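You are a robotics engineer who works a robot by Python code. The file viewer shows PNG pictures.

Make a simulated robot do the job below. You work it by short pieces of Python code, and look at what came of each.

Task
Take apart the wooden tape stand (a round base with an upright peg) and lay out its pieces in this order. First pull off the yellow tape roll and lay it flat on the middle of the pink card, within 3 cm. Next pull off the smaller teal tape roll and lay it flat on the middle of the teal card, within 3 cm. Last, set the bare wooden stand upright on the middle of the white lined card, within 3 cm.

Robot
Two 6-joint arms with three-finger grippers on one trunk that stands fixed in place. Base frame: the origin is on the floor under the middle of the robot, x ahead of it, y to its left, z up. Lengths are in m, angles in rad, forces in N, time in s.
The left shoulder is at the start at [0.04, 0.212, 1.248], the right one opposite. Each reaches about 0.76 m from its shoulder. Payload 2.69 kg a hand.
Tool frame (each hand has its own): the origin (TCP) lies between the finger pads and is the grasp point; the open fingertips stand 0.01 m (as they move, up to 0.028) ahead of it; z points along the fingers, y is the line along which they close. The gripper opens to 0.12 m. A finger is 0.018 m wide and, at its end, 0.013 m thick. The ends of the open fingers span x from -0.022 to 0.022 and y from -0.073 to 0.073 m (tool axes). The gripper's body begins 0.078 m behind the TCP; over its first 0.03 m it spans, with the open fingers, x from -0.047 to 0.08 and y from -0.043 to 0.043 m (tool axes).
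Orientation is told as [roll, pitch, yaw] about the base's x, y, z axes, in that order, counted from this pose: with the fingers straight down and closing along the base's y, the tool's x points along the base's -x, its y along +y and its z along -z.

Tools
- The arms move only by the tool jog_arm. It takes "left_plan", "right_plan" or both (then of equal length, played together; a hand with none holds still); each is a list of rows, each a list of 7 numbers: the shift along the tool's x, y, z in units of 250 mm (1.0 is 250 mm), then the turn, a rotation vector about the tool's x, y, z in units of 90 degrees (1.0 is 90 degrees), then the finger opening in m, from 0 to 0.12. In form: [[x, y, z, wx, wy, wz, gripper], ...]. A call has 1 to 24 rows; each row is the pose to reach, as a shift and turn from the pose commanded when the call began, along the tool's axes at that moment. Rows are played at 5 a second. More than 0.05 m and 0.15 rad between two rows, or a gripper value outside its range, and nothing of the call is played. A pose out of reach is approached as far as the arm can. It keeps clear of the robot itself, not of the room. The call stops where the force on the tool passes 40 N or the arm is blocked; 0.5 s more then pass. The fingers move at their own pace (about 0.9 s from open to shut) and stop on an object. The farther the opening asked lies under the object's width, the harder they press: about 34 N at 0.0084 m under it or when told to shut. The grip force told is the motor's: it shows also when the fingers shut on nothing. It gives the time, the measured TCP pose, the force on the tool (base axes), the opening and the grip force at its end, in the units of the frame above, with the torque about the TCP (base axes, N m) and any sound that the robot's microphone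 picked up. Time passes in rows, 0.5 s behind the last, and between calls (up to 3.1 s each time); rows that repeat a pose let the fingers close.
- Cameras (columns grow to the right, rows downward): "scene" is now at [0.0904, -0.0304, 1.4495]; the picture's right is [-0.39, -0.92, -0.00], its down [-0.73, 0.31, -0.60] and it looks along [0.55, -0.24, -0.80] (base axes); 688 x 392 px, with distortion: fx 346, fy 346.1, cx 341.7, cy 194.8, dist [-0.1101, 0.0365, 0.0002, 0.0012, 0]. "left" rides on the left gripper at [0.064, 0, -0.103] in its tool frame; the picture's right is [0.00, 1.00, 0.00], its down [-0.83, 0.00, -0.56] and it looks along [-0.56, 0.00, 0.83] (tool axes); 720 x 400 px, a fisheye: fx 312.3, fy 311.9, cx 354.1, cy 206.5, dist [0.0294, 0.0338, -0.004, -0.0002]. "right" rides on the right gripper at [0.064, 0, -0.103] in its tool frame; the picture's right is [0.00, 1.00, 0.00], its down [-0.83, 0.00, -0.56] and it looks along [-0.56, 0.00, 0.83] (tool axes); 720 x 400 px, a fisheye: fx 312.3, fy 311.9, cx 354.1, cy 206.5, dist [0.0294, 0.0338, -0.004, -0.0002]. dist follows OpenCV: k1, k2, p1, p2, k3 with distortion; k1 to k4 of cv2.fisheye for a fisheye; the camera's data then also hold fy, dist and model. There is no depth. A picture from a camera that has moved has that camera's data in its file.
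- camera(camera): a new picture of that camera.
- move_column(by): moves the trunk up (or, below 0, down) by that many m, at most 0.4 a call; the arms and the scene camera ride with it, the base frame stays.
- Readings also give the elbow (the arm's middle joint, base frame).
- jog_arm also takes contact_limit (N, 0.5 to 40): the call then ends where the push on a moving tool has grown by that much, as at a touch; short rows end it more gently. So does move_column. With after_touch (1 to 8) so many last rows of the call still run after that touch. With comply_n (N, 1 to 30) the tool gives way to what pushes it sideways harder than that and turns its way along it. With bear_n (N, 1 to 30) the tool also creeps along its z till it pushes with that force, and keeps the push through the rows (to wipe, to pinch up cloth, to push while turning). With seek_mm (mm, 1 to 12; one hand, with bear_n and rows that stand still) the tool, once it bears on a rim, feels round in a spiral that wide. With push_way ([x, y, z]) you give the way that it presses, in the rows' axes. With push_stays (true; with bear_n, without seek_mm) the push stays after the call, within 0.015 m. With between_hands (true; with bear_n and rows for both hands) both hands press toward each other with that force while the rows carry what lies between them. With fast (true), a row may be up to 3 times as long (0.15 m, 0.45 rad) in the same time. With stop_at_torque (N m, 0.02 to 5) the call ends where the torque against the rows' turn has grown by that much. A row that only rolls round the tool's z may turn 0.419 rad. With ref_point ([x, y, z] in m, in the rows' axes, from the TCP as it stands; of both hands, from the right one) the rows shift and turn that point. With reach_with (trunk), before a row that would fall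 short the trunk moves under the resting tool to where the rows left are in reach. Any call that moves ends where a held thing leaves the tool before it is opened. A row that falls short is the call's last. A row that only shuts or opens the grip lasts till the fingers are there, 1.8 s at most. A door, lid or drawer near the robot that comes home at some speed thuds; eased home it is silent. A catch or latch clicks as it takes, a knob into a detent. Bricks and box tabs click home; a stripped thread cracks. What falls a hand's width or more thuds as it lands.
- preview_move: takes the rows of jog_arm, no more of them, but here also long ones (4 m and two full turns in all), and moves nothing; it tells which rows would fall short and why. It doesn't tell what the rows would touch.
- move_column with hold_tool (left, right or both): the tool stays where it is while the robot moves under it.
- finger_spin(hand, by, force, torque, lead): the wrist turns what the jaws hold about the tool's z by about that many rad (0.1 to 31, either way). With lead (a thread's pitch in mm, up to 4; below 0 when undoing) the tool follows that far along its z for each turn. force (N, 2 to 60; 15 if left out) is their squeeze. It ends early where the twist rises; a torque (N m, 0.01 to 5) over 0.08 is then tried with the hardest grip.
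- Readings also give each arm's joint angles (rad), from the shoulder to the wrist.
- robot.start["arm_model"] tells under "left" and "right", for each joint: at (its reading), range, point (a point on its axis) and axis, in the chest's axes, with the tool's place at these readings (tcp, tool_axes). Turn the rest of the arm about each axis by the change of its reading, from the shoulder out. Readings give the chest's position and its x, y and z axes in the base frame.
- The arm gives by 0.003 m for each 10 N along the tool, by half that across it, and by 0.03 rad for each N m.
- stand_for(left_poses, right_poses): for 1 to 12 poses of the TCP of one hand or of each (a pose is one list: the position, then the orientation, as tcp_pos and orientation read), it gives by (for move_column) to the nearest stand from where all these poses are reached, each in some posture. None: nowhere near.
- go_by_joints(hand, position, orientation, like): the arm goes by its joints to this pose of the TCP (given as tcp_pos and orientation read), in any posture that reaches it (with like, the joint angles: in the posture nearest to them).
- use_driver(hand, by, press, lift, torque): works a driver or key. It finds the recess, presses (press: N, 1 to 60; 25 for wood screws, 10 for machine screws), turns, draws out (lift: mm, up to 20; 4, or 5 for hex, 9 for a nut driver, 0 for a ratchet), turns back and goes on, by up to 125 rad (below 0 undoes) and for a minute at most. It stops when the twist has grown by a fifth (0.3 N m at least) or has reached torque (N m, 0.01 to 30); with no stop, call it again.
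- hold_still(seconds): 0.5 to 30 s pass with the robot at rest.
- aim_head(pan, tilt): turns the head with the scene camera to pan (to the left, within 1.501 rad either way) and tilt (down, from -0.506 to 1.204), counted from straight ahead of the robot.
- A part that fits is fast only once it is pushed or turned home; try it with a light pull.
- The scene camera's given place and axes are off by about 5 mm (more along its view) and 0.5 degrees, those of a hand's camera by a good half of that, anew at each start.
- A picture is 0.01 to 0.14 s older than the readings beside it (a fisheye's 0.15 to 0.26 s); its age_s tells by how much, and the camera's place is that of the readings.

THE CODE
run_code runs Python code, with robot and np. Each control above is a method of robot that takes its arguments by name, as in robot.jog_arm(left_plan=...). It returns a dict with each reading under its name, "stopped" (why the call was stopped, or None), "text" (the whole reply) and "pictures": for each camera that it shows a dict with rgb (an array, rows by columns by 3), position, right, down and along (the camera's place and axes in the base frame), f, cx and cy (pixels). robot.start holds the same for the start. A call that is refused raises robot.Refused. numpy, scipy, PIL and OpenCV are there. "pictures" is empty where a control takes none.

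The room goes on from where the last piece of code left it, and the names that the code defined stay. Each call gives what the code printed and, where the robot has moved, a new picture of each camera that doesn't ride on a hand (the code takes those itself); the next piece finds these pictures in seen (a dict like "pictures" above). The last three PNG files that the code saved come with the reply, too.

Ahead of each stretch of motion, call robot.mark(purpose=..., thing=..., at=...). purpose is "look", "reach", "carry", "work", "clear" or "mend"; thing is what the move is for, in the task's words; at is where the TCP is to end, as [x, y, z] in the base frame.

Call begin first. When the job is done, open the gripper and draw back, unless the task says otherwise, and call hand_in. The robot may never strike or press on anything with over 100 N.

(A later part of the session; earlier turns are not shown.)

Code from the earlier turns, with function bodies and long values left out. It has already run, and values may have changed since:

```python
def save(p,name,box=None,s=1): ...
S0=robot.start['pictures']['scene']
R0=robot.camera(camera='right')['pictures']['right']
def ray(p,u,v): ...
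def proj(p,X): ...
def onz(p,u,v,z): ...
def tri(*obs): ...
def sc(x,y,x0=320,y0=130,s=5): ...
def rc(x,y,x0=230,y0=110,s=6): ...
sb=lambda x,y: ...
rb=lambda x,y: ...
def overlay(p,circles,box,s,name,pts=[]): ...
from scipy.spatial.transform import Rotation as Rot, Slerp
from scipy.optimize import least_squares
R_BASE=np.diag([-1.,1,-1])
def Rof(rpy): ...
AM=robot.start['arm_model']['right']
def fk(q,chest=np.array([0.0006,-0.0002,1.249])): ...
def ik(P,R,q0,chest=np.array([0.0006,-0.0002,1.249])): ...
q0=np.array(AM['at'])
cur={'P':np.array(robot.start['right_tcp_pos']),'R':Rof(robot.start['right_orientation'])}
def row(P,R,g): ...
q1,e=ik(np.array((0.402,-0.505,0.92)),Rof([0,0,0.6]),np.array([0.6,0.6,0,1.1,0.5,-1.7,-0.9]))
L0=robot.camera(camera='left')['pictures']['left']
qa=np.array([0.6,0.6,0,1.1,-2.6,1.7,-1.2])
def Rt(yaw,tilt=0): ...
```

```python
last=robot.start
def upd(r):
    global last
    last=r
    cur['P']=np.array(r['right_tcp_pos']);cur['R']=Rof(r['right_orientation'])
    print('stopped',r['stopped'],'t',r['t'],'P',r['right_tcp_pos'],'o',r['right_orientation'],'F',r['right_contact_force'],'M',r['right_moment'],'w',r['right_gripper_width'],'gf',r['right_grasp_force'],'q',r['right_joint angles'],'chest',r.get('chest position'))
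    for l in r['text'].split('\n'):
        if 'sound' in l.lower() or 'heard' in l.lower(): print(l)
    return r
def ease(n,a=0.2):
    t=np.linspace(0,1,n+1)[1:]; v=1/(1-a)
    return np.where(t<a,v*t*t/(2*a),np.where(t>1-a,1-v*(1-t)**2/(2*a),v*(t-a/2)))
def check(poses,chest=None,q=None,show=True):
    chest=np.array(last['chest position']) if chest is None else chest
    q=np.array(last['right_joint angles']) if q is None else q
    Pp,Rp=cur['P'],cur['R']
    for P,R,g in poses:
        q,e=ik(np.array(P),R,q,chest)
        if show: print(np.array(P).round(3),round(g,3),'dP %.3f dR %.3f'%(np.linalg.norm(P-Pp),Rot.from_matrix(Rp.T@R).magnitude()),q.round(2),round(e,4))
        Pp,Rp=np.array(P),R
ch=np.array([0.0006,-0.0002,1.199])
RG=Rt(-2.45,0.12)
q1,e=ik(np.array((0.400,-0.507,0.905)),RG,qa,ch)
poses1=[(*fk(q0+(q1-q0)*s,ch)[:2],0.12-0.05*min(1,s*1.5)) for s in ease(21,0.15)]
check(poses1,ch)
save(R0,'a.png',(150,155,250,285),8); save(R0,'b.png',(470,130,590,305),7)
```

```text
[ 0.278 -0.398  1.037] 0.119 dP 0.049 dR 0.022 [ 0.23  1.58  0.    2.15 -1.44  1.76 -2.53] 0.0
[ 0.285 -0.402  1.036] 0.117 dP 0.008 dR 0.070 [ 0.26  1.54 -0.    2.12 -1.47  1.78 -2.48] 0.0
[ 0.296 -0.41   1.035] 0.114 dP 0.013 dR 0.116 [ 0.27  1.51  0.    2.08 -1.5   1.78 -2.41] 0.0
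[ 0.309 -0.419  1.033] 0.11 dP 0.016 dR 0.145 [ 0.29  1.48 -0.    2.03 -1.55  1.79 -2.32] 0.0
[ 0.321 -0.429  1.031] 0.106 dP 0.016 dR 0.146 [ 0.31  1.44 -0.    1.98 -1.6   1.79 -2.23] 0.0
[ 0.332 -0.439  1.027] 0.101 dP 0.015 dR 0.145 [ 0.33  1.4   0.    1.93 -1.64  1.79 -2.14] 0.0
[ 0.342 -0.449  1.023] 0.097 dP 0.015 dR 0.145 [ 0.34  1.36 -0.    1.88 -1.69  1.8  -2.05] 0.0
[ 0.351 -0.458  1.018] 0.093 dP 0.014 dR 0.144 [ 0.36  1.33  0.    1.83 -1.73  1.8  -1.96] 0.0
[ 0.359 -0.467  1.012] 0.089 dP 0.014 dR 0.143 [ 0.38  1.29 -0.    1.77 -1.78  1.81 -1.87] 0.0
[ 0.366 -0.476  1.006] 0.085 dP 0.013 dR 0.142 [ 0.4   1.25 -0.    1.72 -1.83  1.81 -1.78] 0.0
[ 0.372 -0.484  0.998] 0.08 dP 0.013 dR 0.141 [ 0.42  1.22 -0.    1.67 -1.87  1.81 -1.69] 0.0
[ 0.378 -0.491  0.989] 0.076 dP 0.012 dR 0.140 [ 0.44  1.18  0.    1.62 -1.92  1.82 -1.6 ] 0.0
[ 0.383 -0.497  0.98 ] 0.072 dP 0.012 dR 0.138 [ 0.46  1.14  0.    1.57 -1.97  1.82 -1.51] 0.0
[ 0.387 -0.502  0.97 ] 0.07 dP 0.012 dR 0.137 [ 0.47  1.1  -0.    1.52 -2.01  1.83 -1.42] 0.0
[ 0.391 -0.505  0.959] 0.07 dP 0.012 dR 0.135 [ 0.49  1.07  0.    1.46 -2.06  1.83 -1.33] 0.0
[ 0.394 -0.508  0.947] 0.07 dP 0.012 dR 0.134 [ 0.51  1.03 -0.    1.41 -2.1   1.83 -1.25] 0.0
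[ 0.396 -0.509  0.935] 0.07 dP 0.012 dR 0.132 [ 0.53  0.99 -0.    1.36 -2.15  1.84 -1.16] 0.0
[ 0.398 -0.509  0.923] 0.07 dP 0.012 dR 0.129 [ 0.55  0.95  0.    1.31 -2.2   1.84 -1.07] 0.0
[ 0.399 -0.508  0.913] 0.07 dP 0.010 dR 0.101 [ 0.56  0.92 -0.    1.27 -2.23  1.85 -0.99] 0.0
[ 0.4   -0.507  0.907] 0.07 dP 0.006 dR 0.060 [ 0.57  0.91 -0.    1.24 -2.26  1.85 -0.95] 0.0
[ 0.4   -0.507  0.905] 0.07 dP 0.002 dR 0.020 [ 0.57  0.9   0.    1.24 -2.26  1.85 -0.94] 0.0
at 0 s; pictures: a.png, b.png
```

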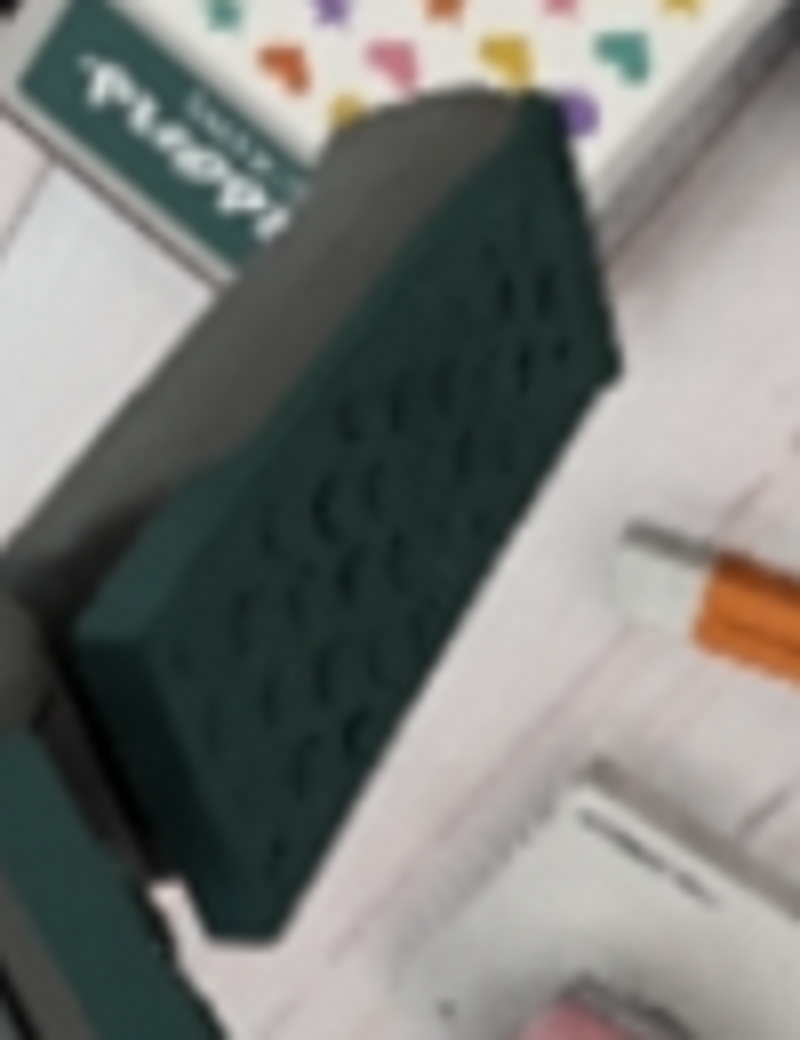

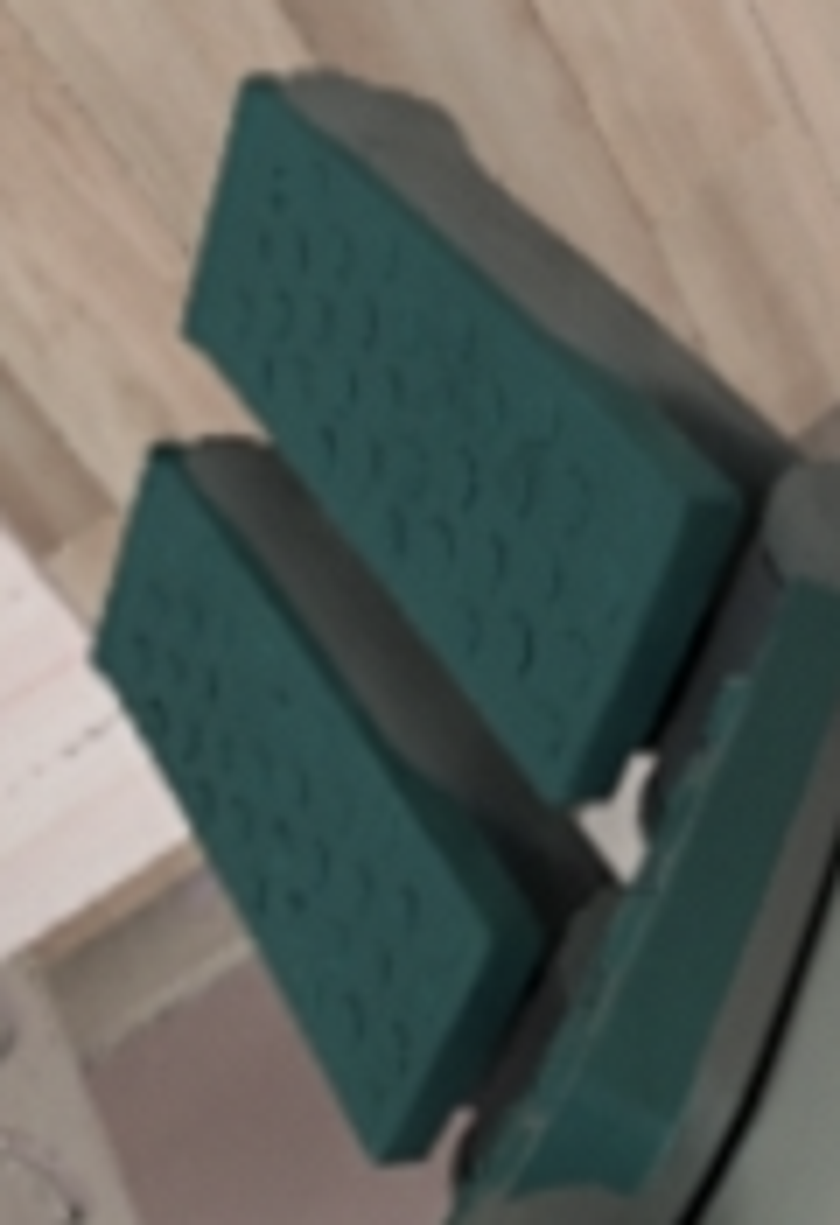

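```python
def totool(p,P=None,R=None):
    P=cur['P'] if P is None else P; R=cur['R'] if R is None else R
    t=dict(p); t['position']=R.T@(p['position']-P)
    for k in ('right','down','along'): t[k]=R.T@p[k]
    return t
pose0=(cur['P'].copy(),cur['R'].copy()); T0=totool(R0)
def play(poses,**kw): return upd(robot.jog_arm(right_plan=[row(*p) for p in poses],**kw))
robot.mark(purpose='reach',thing='yellow tape roll',at=[0.400,-0.507,0.905])
upd(robot.move_column(by=-0.05))
ch=np.array(last['chest position']); qs=np.array(last['right_joint angles'])
qs,_=ik(cur['P'],cur['R'],qs,ch)
q1,e=ik(np.array((0.400,-0.507,0.905)),RG,qa,ch)
poses1=[(*fk(qs+(q1-qs)*s,ch)[:2],0.12-0.056*min(1,s*1.3)) for s in ease(22,0.15)]
poses1=[(P,Rot.from_matrix(R).as_matrix(),g) for P,R,g in poses1]
pv=robot.preview_move(right_plan=[row(*p) for p in poses1])['text'];print(pv)
if 'fall short' not in pv:
    play(poses1)
    R1=robot.camera(camera='right')['pictures']['right']; pose1=(cur['P'].copy(),cur['R'].copy()); save(R1,'r1.png',None,2)
```

```text
stopped None t 1.2 P [0.2756, -0.3967, 1.0373] o [0.0, 0.0, -0.001] F [0.4, 0.1, -0.1] M [0.01, -0.05, 0.01] w 0.12 gf 0.1 q [0.244, 1.569, 0.0, 2.159, -1.435, 1.775, -2.539] chest [0.0005, -0.0002, 1.1982]
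every row is in reach
stopped None t 6.1 P [0.4002, -0.5061, 0.9035] o [0.002, 0.116, -2.452] F [0.5, 0.1, 0.8] M [-0.01, 0.01, 0.06] w 0.0641 gf 0.1 q [-1.016, 2.246, 0.0, 1.232, -0.459, 0.754, -1.161] chest [0.0008, -0.0004, 1.1978]
at 6 s; pictures: scene, r1.png
```

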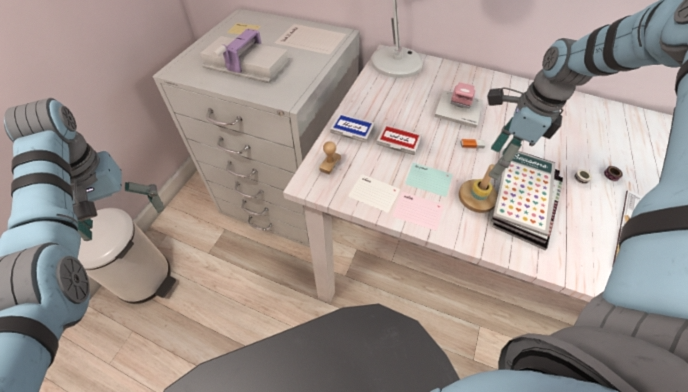

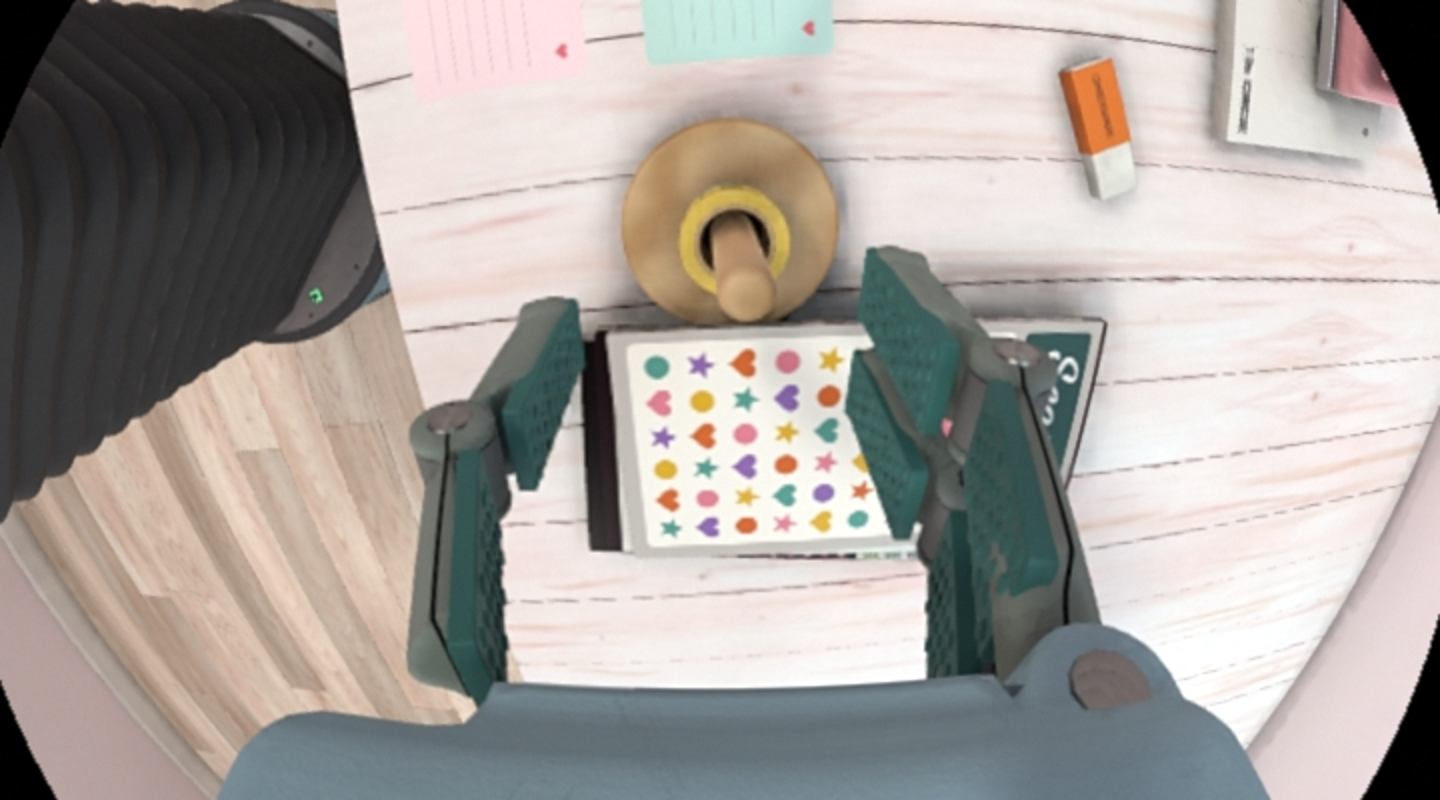

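```python
S1=seen['scene']
print(last['right_elbow'])
qb=np.array(last['right_joint angles'])
print(fk(qb,np.array(last['chest position']))[0])
for dz in [-0.05,-0.1,-0.15,-0.2,-0.25]:
    ch=np.array([0.0006,-0.0002,1.249+dz])
    for P in [(0.402,-0.505,0.91),(0.402,-0.505,0.80),(0.428,-0.363,0.79),(0.497,-0.433,0.79),(0.511,-0.294,0.85)]:
        q,e=ik(np.array(P),Rt(-2.45,0.0),qb,ch); print(dz,P,q.round(2),round(e,4),fk(q,ch)[2][3].round(2))
save(R1,'a.png',(280,45,450,215),6)
save(S1,'b.png',(440,145,520,225),12)
```

```text
[0.2102, -0.4417, 1.2706]
[ 0.4007 -0.5073  0.9031]
-0.05 (0.402, -0.505, 0.91) [-1.04  2.33  0.    1.21 -0.52  0.82 -1.05] 0.0 [ 0.23 -0.42  1.28]
-0.05 (0.402, -0.505, 0.8) [-1.49  2.44 -0.    0.96 -0.08  0.68 -1.33] 0.0 [ 0.27 -0.4   1.19]
-0.05 (0.428, -0.363, 0.79) [-1.4   2.73  0.    1.31 -0.16  0.42 -0.94] 0.0 [ 0.31 -0.33  1.22]
-0.05 (0.497, -0.433, 0.79) [-1.86  2.72  0.    0.21  0.13  1.09 -1.16] 0.0052 [ 0.29 -0.33  1.1 ]
-0.05 (0.511, -0.294, 0.85) [-1.39  2.96  0.    0.99 -0.05  0.76 -0.84] 0.0 [ 0.33 -0.27  1.22]
-0.1 (0.402, -0.505, 0.91) [-0.88  2.31  0.    1.24 -0.62  0.94 -0.99] 0.0 [ 0.21 -0.43  1.25]
-0.1 (0.402, -0.505, 0.8) [-1.27  2.38  0.    1.1  -0.31  0.71 -1.19] 0.0 [ 0.25 -0.41  1.18]
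-0.1 (0.428, -0.363, 0.79) [-1.23  2.7  -0.    1.44 -0.32  0.47 -0.82] 0.0 [ 0.3  -0.34  1.21]
-0.1 (0.497, -0.433, 0.79) [-1.58  2.69  0.    0.58  0.    0.98 -1.14] 0.0 [ 0.3  -0.34  1.12]
-0.1 (0.511, -0.294, 0.85) [-1.24  2.95  0.    1.09 -0.09  0.8  -0.81] 0.0 [ 0.32 -0.27  1.22]
-0.15 (0.402, -0.505, 0.91) [-0.75  2.31  0.    1.24 -0.67  1.07 -0.97] 0.0 [ 0.19 -0.43  1.23]
-0.15 (0.402, -0.505, 0.8) [-1.08  2.34 -0.    1.2  -0.5   0.79 -1.07] 0.0 [ 0.23 -0.42  1.17]
-0.15 (0.428, -0.363, 0.79) [-1.07  2.67 -0.    1.52 -0.43  0.55 -0.74] 0.0 [ 0.28 -0.35  1.2 ]
-0.15 (0.497, -0.433, 0.79) [-1.38  2.67  0.    0.76 -0.1   0.98 -1.1 ] 0.0 [ 0.3  -0.35  1.12]
-0.15 (0.511, -0.294, 0.85) [-1.11  2.94  0.    1.14 -0.11  0.88 -0.8 ] 0.0 [ 0.31 -0.27  1.2 ]
-0.2 (0.402, -0.505, 0.91) [-0.65  2.34 -0.    1.19 -0.66  1.21 -0.98] 0.0 [ 0.19 -0.42  1.19]
-0.2 (0.402, -0.505, 0.8) [-0.91  2.31  0.    1.24 -0.61  0.91 -1.  ] 0.0 [ 0.21 -0.43  1.15]
-0.2 (0.428, -0.363, 0.79) [-0.92  2.65 -0.    1.57 -0.49  0.66 -0.69] 0.0 [ 0.26 -0.35  1.18]
-0.2 (0.497, -0.433, 0.79) [-1.23  2.66 -0.    0.84 -0.18  1.04 -1.06] 0.0 [ 0.29 -0.35  1.11]
-0.2 (0.511, -0.294, 0.85) [-1.01  2.94 -0.    1.14 -0.13  0.99 -0.79] 0.0 [ 0.3  -0.27  1.18]
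-0.25 (0.402, -0.505, 0.91) [-0.59  2.38  0.    1.1  -0.63  1.35 -1.02] 0.0 [ 0.18 -0.41  1.16]
-0.25 (0.402, -0.505, 0.8) [-0.77  2.31  0.    1.24 -0.66  1.04 -0.97] 0.0 [ 0.2  -0.43  1.12]
-0.25 (0.428, -0.363, 0.79) [-0.78  2.65 -0.    1.58 -0.5   0.78 -0.69] 0.0 [ 0.24 -0.35  1.16]
-0.25 (0.497, -0.433, 0.79) [-1.12  2.65  0.    0.86 -0.23  1.13 -1.04] 0.0 [ 0.29 -0.35  1.09]
-0.25 (0.511, -0.294, 0.85) [-0.92  2.95 -0.    1.1  -0.13  1.11 -0.79] 0.0 [ 0.29 -0.27  1.15]
at 6 s; pictures: a.png, b.png
```

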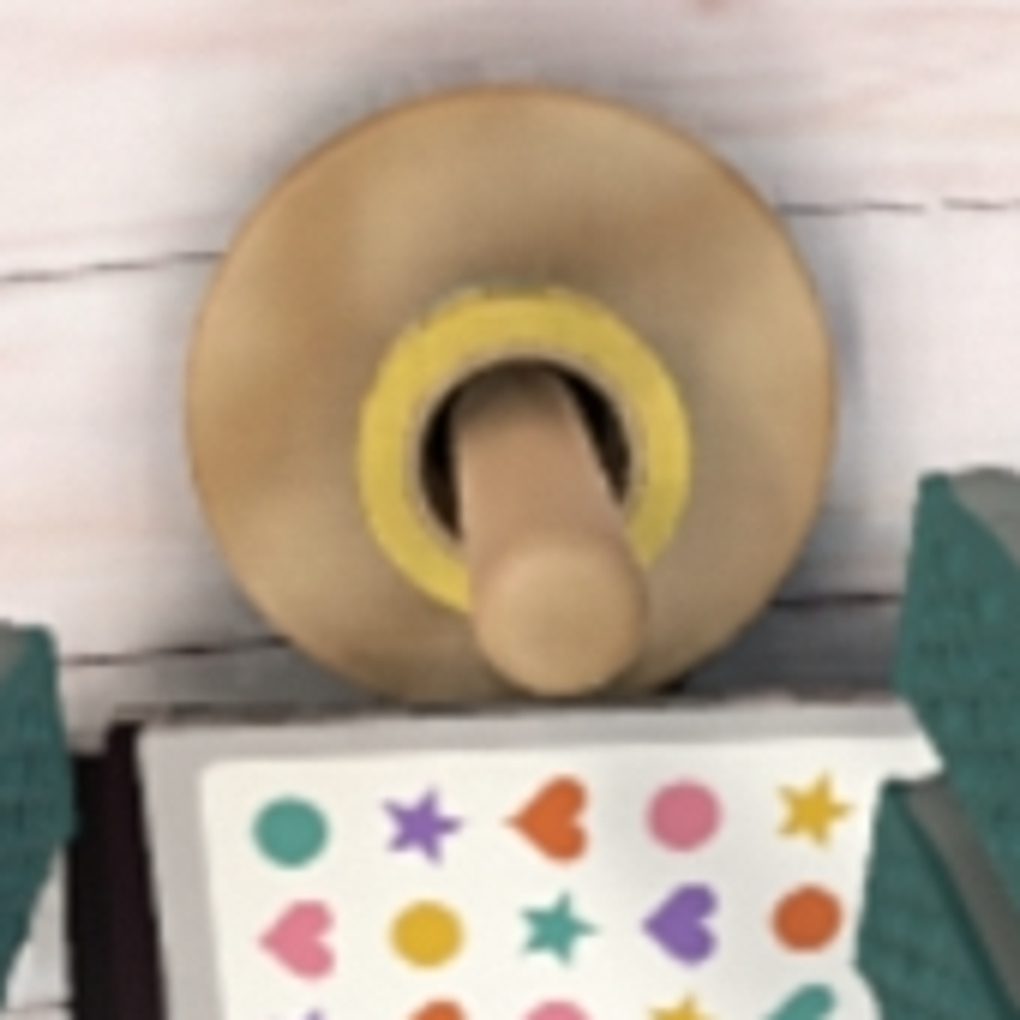

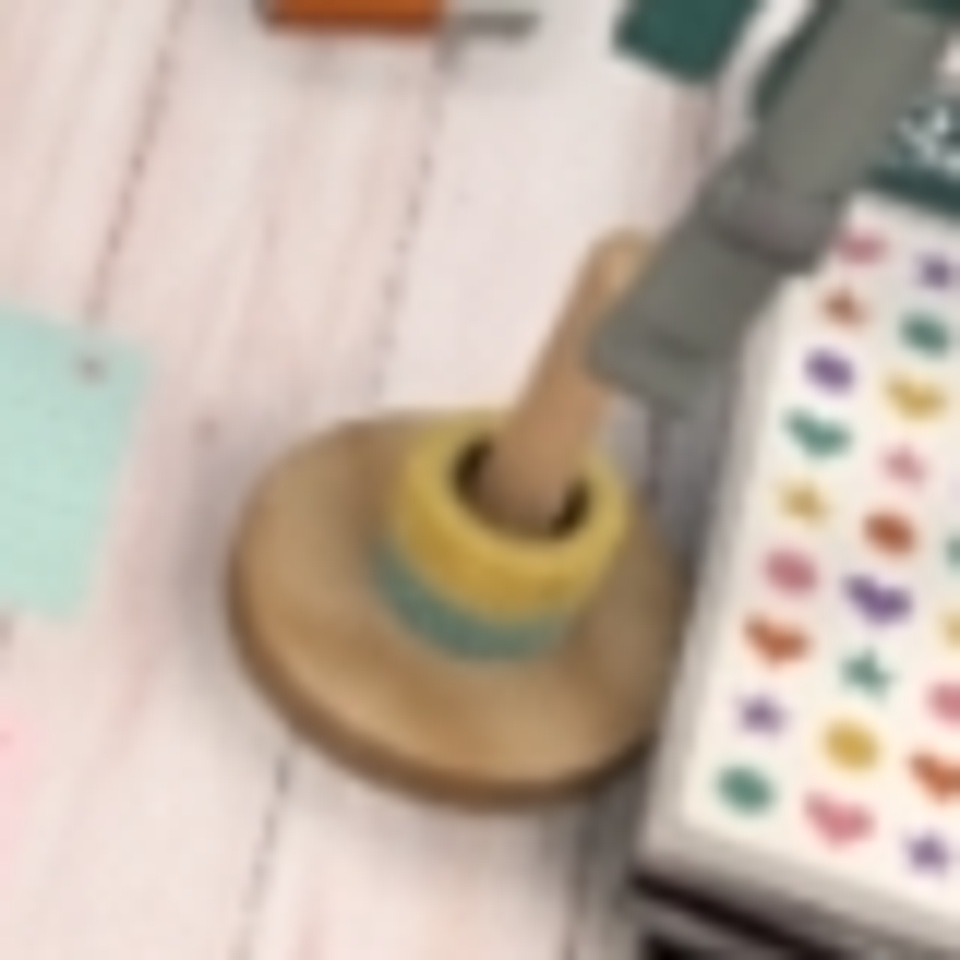

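```python
rng=np.array(AM['range'])
def marg(q): 
    m=np.minimum(q-rng[:,0],rng[:,1]-q); m[2]=9; return m.min()
for dz in [-0.15,-0.18,-0.21]:
    ch=np.array([0.0006,-0.0002,1.249+dz])
    for tl in [0.16,0.2,0.24]:
        for nm,P in [('pink',(0.428,-0.363,0.767)),('teal',(0.497,-0.433,0.767))]:
            best=[]
            for yaw in [-2.45,-2.2,-2.0,-1.8]:
                R=Rt(yaw,tl);q,e=ik(np.array(P)-0.027*R[:,2],R,qb,ch); best.append((yaw,q[0].round(2),q[1].round(3)))
            print(dz,tl,nm,[tuple(map(float,b)) for b in best])
    for tl in [0.7,0.8]:
        for nm,P in [('stand',(0.402,-0.505,0.84)),('white',(0.511,-0.294,0.84))]:
            for yaw in [-2.45,-2.1]:
                q,e=ik(np.array(P),Rt(yaw,tl),qb,ch); print('   ',dz,tl,nm,yaw,q.round(2),round(e,4))
```

```text
-0.15 0.16 pink [(-2.45, -1.0, 2.532), (-2.2, -1.02, 2.535), (-2.0, -1.04, 2.544), (-1.8, -1.06, 2.557)]
-0.15 0.16 teal [(-2.45, -1.29, 2.572), (-2.2, -1.34, 2.579), (-2.0, -1.39, 2.589), (-1.8, -1.45, 2.603)]
-0.15 0.2 pink [(-2.45, -0.99, 2.496), (-2.2, -1.01, 2.501), (-2.0, -1.03, 2.514), (-1.8, -1.06, 2.532)]
-0.15 0.2 teal [(-2.45, -1.27, 2.547), (-2.2, -1.33, 2.558), (-2.0, -1.4, 2.572), (-1.8, -1.49, 2.59)]
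-0.15 0.24 pink [(-2.45, -0.97, 2.459), (-2.2, -1.0, 2.468), (-2.0, -1.03, 2.485), (-1.8, -1.07, 2.508)]
-0.15 0.24 teal [(-2.45, -1.26, 2.523), (-2.2, -1.34, 2.537), (-2.0, -1.42, 2.555), (-1.8, -1.54, 2.578)]
    -0.15 0.7 stand -2.45 [-0.78  1.86 -0.    1.23 -0.1   0.81 -1.72] 0.0
    -0.15 0.7 stand -2.1 [-1.27  2.11  0.    0.76  0.38  1.31 -2.17] 0.0
    -0.15 0.7 white -2.45 [-1.02  2.55 -0.    1.61  1.11  0.4  -2.27] 0.0
    -0.15 0.7 white -2.1 [-1.13  2.58  0.    1.31  0.71  0.77 -2.11] 0.0
    -0.15 0.8 stand -2.45 [-0.84  1.84  0.    1.19  0.09  0.86 -1.89] 0.0
    -0.15 0.8 stand -2.1 [-1.44  2.12  0.    0.61  0.59  1.46 -2.23] 0.0
    -0.15 0.8 white -2.45 [-1.04  2.5   0.    1.63  1.3   0.48 -2.51] 0.0
    -0.15 0.8 white -2.1 [-1.17  2.54 -0.    1.29  0.82  0.84 -2.24] 0.0
-0.18 0.16 pink [(-2.45, -0.9, 2.515), (-2.2, -0.92, 2.518), (-2.0, -0.94, 2.528), (-1.8, -0.96, 2.542)]
-0.18 0.16 teal [(-2.45, -1.19, 2.56), (-2.2, -1.24, 2.568), (-2.0, -1.29, 2.578), (-1.8, -1.35, 2.592)]
-0.18 0.2 pink [(-2.45, -0.88, 2.476), (-2.2, -0.91, 2.483), (-2.0, -0.94, 2.496), (-1.8, -0.96, 2.516)]
-0.18 0.2 teal [(-2.45, -1.18, 2.535), (-2.2, -1.24, 2.546), (-2.0, -1.3, 2.56), (-1.8, -1.38, 2.578)]
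-0.18 0.24 pink [(-2.45, -0.87, 2.437), (-2.2, -0.9, 2.447), (-2.0, -0.93, 2.466), (-1.8, -0.97, 2.491)]
-0.18 0.24 teal [(-2.45, -1.16, 2.509), (-2.2, -1.24, 2.524), (-2.0, -1.31, 2.542), (-1.8, -1.41, 2.565)]
    -0.18 0.7 stand -2.45 [-0.54  1.77 -0.    1.26 -0.41  0.88 -1.48] 0.0
    -0.18 0.7 stand -2.1 [-1.11  2.08 -0.    0.82  0.24  1.31 -2.09] 0.0
    -0.18 0.7 white -2.45 [-0.92  2.54 -0.    1.64  0.92  0.38 -2.08] 0.0
    -0.18 0.7 white -2.1 [-1.04  2.56 -0.    1.34  0.62  0.78 -2.03] 0.0
    -0.18 0.8 stand -2.45 [-0.55  1.72  0.    1.23 -0.3   0.9  -1.6 ] 0.0
    -0.18 0.8 stand -2.1 [-1.25  2.09  0.    0.7   0.43  1.44 -2.17] 0.0
    -0.18 0.8 white -2.45 [-0.93  2.48 -0.    1.67  1.15  0.43 -2.36] 0.0
    -0.18 0.8 white -2.1 [-1.07  2.52  0.    1.33  0.74  0.83 -2.15] 0.0
-0.21 0.16 pink [(-2.45, -0.8, 2.504), (-2.2, -0.83, 2.508), (-2.0, -0.85, 2.518), (-1.8, -0.87, 2.533)]
-0.21 0.16 teal [(-2.45, -1.11, 2.553), (-2.2, -1.16, 2.561), (-2.0, -1.2, 2.572), (-1.8, -1.26, 2.586)]
-0.21 0.2 pink [(-2.45, -0.79, 2.464), (-2.2, -0.81, 2.471), (-2.0, -0.84, 2.485), (-1.8, -0.87, 2.506)]
-0.21 0.2 teal [(-2.45, -1.09, 2.527), (-2.2, -1.15, 2.538), (-2.0, -1.21, 2.553), (-1.8, -1.29, 2.571)]
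-0.21 0.24 pink [(-2.45, -0.77, 2.422), (-2.2, -0.8, 2.434), (-2.0, -0.84, 2.453), (-1.8, -0.88, 2.48)]
-0.21 0.24 teal [(-2.45, -1.07, 2.501), (-2.2, -1.15, 2.516), (-2.0, -1.22, 2.534), (-1.8, -1.32, 2.557)]
    -0.21 0.7 stand -2.45 [-0.32  1.7  -0.    1.29 -0.66  0.99 -1.28] 0.0
    -0.21 0.7 stand -2.1 [-0.97  2.06  0.    0.86  0.12  1.33 -2.  ] 0.0
    -0.21 0.7 white -2.45 [-0.82  2.53  0.    1.66  0.72  0.38 -1.87] 0.0
    -0.21 0.7 white -2.1 [-0.95  2.55  0.    1.36  0.54  0.79 -1.93] 0.0
    -0.21 0.8 stand -2.45 [-0.19  1.57 -0.    1.25 -0.73  1.06 -1.3 ] 0.0015
    -0.21 0.8 stand -2.1 [-1.09  2.06  0.    0.75  0.3   1.43 -2.09] 0.0
    -0.21 0.8 white -2.45 [-0.83  2.46 -0.    1.69  0.96  0.4  -2.16] 0.0
    -0.21 0.8 white -2.1 [-0.98  2.51  0.    1.36  0.65  0.84 -2.06] 0.0
at 6 s; pictures: none, as the robot has not moved
```

```python
def blob(p,u,v,r):
    im=p['rgb'].astype(float)
    for it in range(4):
        x0,y0=int(round(u)),int(round(v));n=int(np.ceil(r))+1
        ys,xs=np.mgrid[y0-n:y0+n+1,x0-n:x0+n+1];pt=im[ys,xs];d=np.hypot(xs-u,ys-v)
        bg=np.median(pt[(d>r-1)&(d<r+.6)],0);w=np.linalg.norm(pt-bg,axis=2)*(d<=r);w=np.clip(w-0.35*w.max(),0,None)
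        u,v=(w*xs).sum()/w.sum(),(w*ys).sum()/w.sum()
    return u,v
h=lambda x,y:(x/2-.5,y/2-.5)
r1=lambda x,y:(280+x/6-.5,45+y/6-.5); s1=lambda x,y:(440+x/12-.5,145+y/12-.5)
F={'th':{'R0':rc(445,541)[1:],'S0':sc(614,292)[1:],'R1':h(809,28),'S1':s1(90,367)},
'ph':{'R0':rc(693,312)[1:],'S0':sc(570,442)[1:],'R1':h(561,51)},
'd1':{'R0':rb(254,61)[1:],'S0':sb(651,695)[1:],'R1':r1(290,831),'S1':s1(746,788)},
'd2':{'R0':rb(87,68)[1:],'S0':sb(752,654)[1:],'R1':r1(427,934),'S1':s1(851,746)},
'd3':{'R0':rb(20,314)[1:],'S0':sb(698,482)[1:],'R1':r1(684,817),'S1':s1(793,572)},
'd4':{'R0':rb(173,148)[1:],'S0':sb(667,624)[1:],'R1':r1(422,826),'S1':s1(762,715)},
'knot':{'R0':rb(551,733)[1:],'R1':h(796,89),'S1':s1(208,431)}}
PIC={'R0':R0,'R1':R1,'S0':S0,'S1':S1}; rad={'R0':5,'R1':9,'S0':3.5,'S1':3.5}
for k,f in F.items():
    for c in f:
        r_=rad[c] if k[0]=='d' else rad[c]*0.72
        n=blob(PIC[c],*f[c],r_) if k!='knot' else f[c]
        if np.hypot(n[0]-f[c][0],n[1]-f[c][1])<0.8: f[c]=n
    print(k,tri((R0,*f['R0']),(R1,*f['R1'])))
T1=totool(R1,*pose1)
fa=lambda x,y:(150+x/8-.5,155+y/8-.5); fb=lambda x,y:(470+x/7-.5,130+y/7-.5)
tips0=[fa(558,95),fa(624,374),fb(245,76),fb(181,333),fb(152,446),fb(90,660)]
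tips1=[h(578,299),h(586,364),r1(921,477),r1(893,690),r1(882,782),r1(853,962)]
for T,tp,w in [(T0,tips0,0.12),(T1,tips1,0.0641)]:
    for i,uv in enumerate(tp):
        o,d=ray(T,*uv);y=-w/2 if i<2 else w/2; print(o+d*(y-o[1])/d[1])
    print()
save(R1,'a.png',(260,110,470,240),6)
```

```text
th (array([ 0.4949, -0.4809,  0.7494]), [0.00016026613947670552, 0.00016026613947671422])
ph (array([ 0.425 , -0.41  ,  0.7481]), [6.629025723818728e-05, 6.62902572380886e-05])
d1 (array([ 0.348 , -0.523 ,  0.7707]), [0.00015413920895123083, 0.00015413920895133456])
d2 (array([ 0.3479, -0.5482,  0.7707]), [0.00031858049664421463, 0.0003185804966440895])
d3 (array([ 0.3855, -0.5639,  0.7712]), [0.0003552084178205871, 0.0003552084178209017])
d4 (array([ 0.3606, -0.5366,  0.7711]), [0.0002280636186629645, 0.00022806361866302405])
knot (array([ 0.4724, -0.4938,  0.749 ]), [0.00032348141789638983, 0.0003234814178963565])
[ 0.005  -0.06    0.0136]
[-0.0136 -0.06    0.0137]
[0.0213 0.06   0.0062]
[0.0043 0.06   0.0065]
[-0.0038  0.06    0.0064]
[-0.0208  0.06    0.0066]

[ 0.0018 -0.0321  0.0419]
[-0.0181 -0.0321  0.0434]
[0.0262 0.0321 0.0112]
[0.0105 0.0321 0.0117]
[0.0035 0.0321 0.0114]
[-0.0123  0.0321  0.0123]
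at 6 s; pictures: a.png
```

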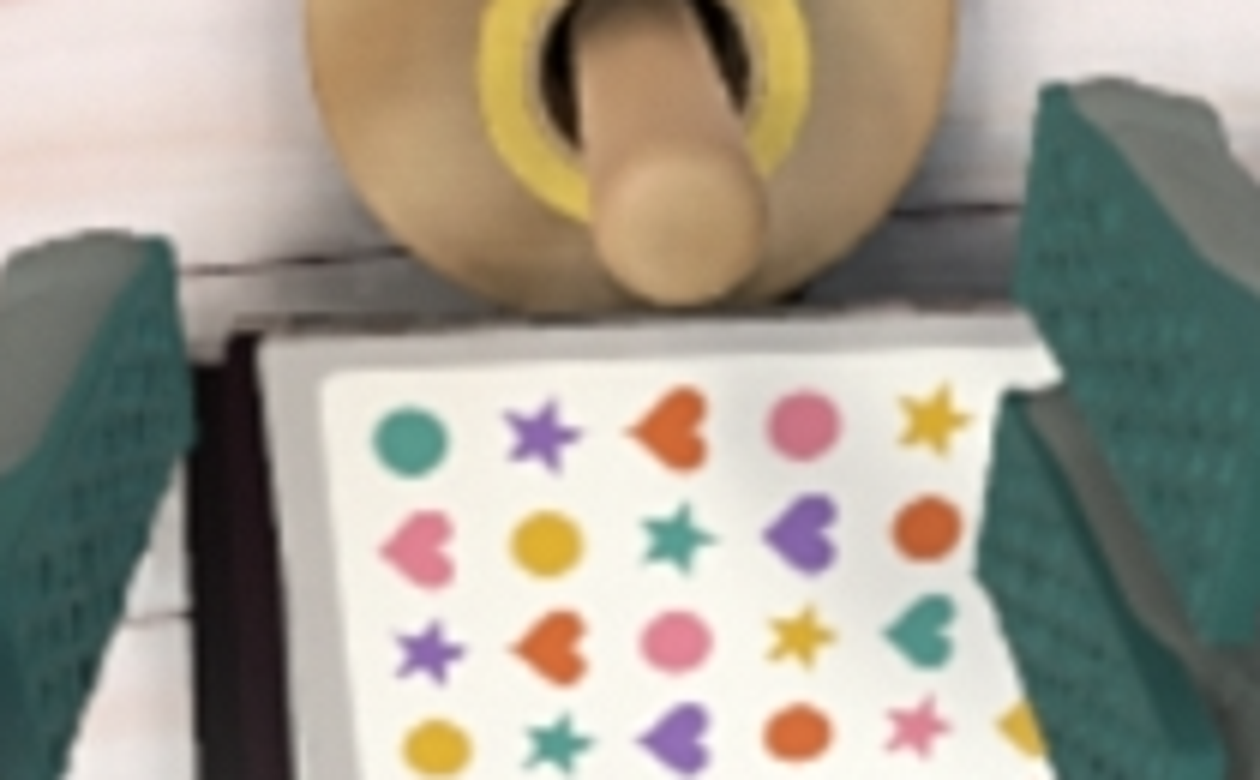

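```python
def corr(p,c):
    M=np.stack([p['right'],p['down'],p['along']],1); M2=M@Rot.from_rotvec(c[3:]).as_matrix()
    t=dict(p);t['position']=p['position']+M@c[:3];t['right'],t['down'],t['along']=M2.T;return t
keys=list(F)
X0=np.array([tri((R0,*F[k]['R0']),(R1,*F[k]['R1']))[0] for k in keys])
tx=[0.009,-0.009,0.022,0.004,-0.004,-0.022]
def res(x,usef=True):
    cr,cs=x[:6],x[6:12];ex=x[12:17];X=x[17:].reshape(-1,3);r=[]
    r+=list(cr[:3]/0.002)+list(cr[3:]/0.004)+list(cs[:3]/[0.004,0.004,0.007])+list(cs[3:]/0.007)
    for k,Xk in zip(keys,X):
        for c,uv in F[k].items():
            r+=list((proj(corr(PIC[c],cr if c[0]=='R' else cs),Xk)[0]-uv)/(0.4 if k!='knot' else 0.7))
        if k in('th','ph','knot'): r.append((Xk[2]-ex[4])/0.0005)
    if usef:
        A=proj(corr(T0,cr),[[tx[i],-0.06 if i<2 else 0.06,ex[0]] for i in range(6)]); r+=list((A-tips0).ravel()/1.0)
        A=proj(corr(T1,cr),[[tx[i],ex[2]+(-1 if i<2 else 1)*ex[3]/2,ex[1]] for i in range(6)]); r+=list((A-tips1).ravel()/1.0)
    r+=[(ex[0]-0.01)/0.001,(ex[1]-0.026)/0.004,ex[2]/0.003,(ex[3]-0.0641)/0.002]
    return np.array(r)
for usef in (False,True):
    s=least_squares(res,np.r_[np.zeros(12),0.01,0.026,0,0.064,0.75,X0.ravel()],args=(usef,))
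    print(s.cost,s.x[:6],s.x[6:12],s.x[12:17]); print(s.x[17:].reshape(-1,3))
CR,CS=s.x[:6],s.x[6:12]; print(s.fun[-28:])
```

```text
1.7946102452260326 [ 0.0003 -0.0002 -0.0006  0.0002  0.0002  0.0012] [-0.002   0.0002  0.0051 -0.0033 -0.0051 -0.0036] [0.01   0.026  0.     0.0641 0.7465]
[[ 0.4964 -0.4812  0.7465]
 [ 0.4257 -0.4095  0.7464]
 [ 0.348  -0.5232  0.769 ]
 [ 0.3478 -0.5486  0.7691]
 [ 0.3856 -0.5644  0.7695]
 [ 0.3605 -0.537   0.7691]
 [ 0.4735 -0.494   0.7465]]
10.35228082398247 [-0.0033 -0.0018 -0.0011 -0.0031  0.0097  0.003 ] [-0.0022  0.0004  0.0049 -0.0036 -0.0059 -0.0035] [0.0095 0.0291 0.0021 0.0657 0.7467]
[[ 0.4962 -0.4797  0.7467]
 [ 0.4254 -0.4084  0.7467]
 [ 0.3479 -0.522   0.769 ]
 [ 0.3477 -0.5473  0.769 ]
 [ 0.3855 -0.5632  0.7694]
 [ 0.3604 -0.5357  0.7691]
 [ 0.4734 -0.4925  0.7467]]
[-0.5826 -0.5306 -0.6163 -0.0573 -0.0708 -0.6539 -0.173   0.2822 -0.1329
 -0.4814 -0.3084  0.5166  0.3661 -0.0045 -0.2375  1.0389 -0.1541 -0.2081
 -0.012   0.0046 -0.2009 -0.5781  0.1456  0.0312 -0.4612  0.7653  0.6964
  0.8047]
at 6 s; pictures: none, as the robot has not moved
```

```python
ZT=0.7467
R0c,R1c,S0c,S1c=corr(R0,CR),corr(R1,CR),corr(S0,CS),corr(S1,CS)
print('ytop',tri((R0c,*rb(357,530)[1:]),(R1c,*r1(526,459)),(S0c,*sb(439,405)[1:]),(S1c,*s1(521,488))))
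print('peg top',tri((R0c,*rb(256,750)[1:]),(R1c,*r1(561,617))))
print('base top',tri((R0c,*rb(400,420)[1:]),(R1c,*r1(510,402))))
def cdist(p,uv,x,y,z,r): 
    X=onz(p,*uv,z); return (np.hypot(X[0]-x,X[1]-y)-r)*1000
def fitc(obs,x0):
    s=least_squares(lambda x:[cdist(p,uv,*x) for p,uv in obs],x0);print(s.x,s.fun.round(1));return s.x
Yin=fitc([(R1c,r1(*a)) for a in [(419,455),(632,455),(525,358),(448,385),(600,385),(445,525)]]+[(R0c,rb(*a)[1:]) for a in [(272,520),(443,535),(350,450),(415,590)]]+[(S1c,s1(*a)) for a in [(452,475),(590,500),(535,540),(490,437)]],[0.41,-0.51,0.79,0.012])
Yo=fitc([(R1c,r1(*a)) for a in [(359,460),(691,455),(410,572),(660,555),(465,610)]]+[(R0c,rb(*a)[1:]) for a in [(224,515),(245,590),(410,648),(470,605)]]+[(S1c,s1(*a)) for a in [(628,505),(480,410),(600,450)]],[0.41,-0.51,0.79,0.02])
Bt=fitc([(R1c,r1(*a)) for a in [(186,400),(836,400),(510,88),(275,178),(740,170),(270,615),(750,620)]]+[(R0c,rb(*a)[1:]) for a in [(122,400),(180,570),(420,682),(600,625),(682,430),(450,163),(600,235)]]+[(S1c,s1(*a)) for a in [(370,418),(270,475),(500,780),(330,715),(243,580)]],[0.41,-0.51,0.76,0.045])
xy=Yin[:2]
for nm,r_,obs in [('y bottom',Yo[3],[(S1c,s1(500,620)),(S1c,s1(430,585)),(S0c,sb(420,530)[1:]),(R0c,rb(390,363)[1:])]),('teal bottom',0.0185,[(S1c,s1(490,662)),(S1c,s1(420,635)),(S0c,sb(400,572)[1:]),(R0c,rb(400,326)[1:])])]:
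    print(nm,[round(float(least_squares(lambda z:cdist(p,uv,*xy,z[0],r_),[0.77]).x[0]),4) for p,uv in obs])
C=[(*Bt,(255,0,0)),(*Bt[:2],ZT,Bt[3],(255,0,255)),(*Yo,(0,0,255)),(*Yin,(0,0,255)),(*Yo[:2],Yo[2]-0.016,Yo[3],(0,255,255)),(*Bt[:3],0.0185,(0,255,0))]
overlay(R0c,C,(240,115,330,205),10,'a.png'); overlay(S1c,C,(440,145,520,225),12,'b.png');overlay(R1c,C,(280,45,450,215),6,'c.png')
```

```text
ytop (array([ 0.4125, -0.5091,  0.7909]), [0.00021577518228966912, 0.00036221600334088595, 0.0001742353438528686, 0.00029146133117491715])
peg top (array([ 0.4117, -0.5094,  0.8544]), [9.787860889860616e-05, 9.787860889856636e-05])
base top (array([ 0.4125, -0.5093,  0.7533]), [0.001102694899099697, 0.0011026948990998187])
[ 0.4123 -0.5091  0.791   0.0128] [ 0.1 -0.1 -0.   0.6  0.1 -0.3  0.1 -0.2 -0.1 -0.3  0.1  0.3 -0.2 -0.2]
[ 0.4124 -0.5093  0.7908  0.0201] [ 0.2 -0.4 -0.3 -0.1 -0.1 -0.   0.8  0.6 -0.   0.2 -0.9  0. ]
[ 0.412  -0.5093  0.7582  0.0449] [-0.  -0.3 -0.1  0.9  0.6 -0.6 -0.2 -0.3  0.7 -0.2 -0.1 -1.   0.4  1.3
  0.2 -0.4 -0.5 -0.1 -0.4]
y bottom [0.7755, 0.7765, 0.7763, 0.7761]
teal bottom [0.7604, 0.7614, 0.7595, 0.7593]
at 6 s; pictures: a.png, b.png, c.png
```

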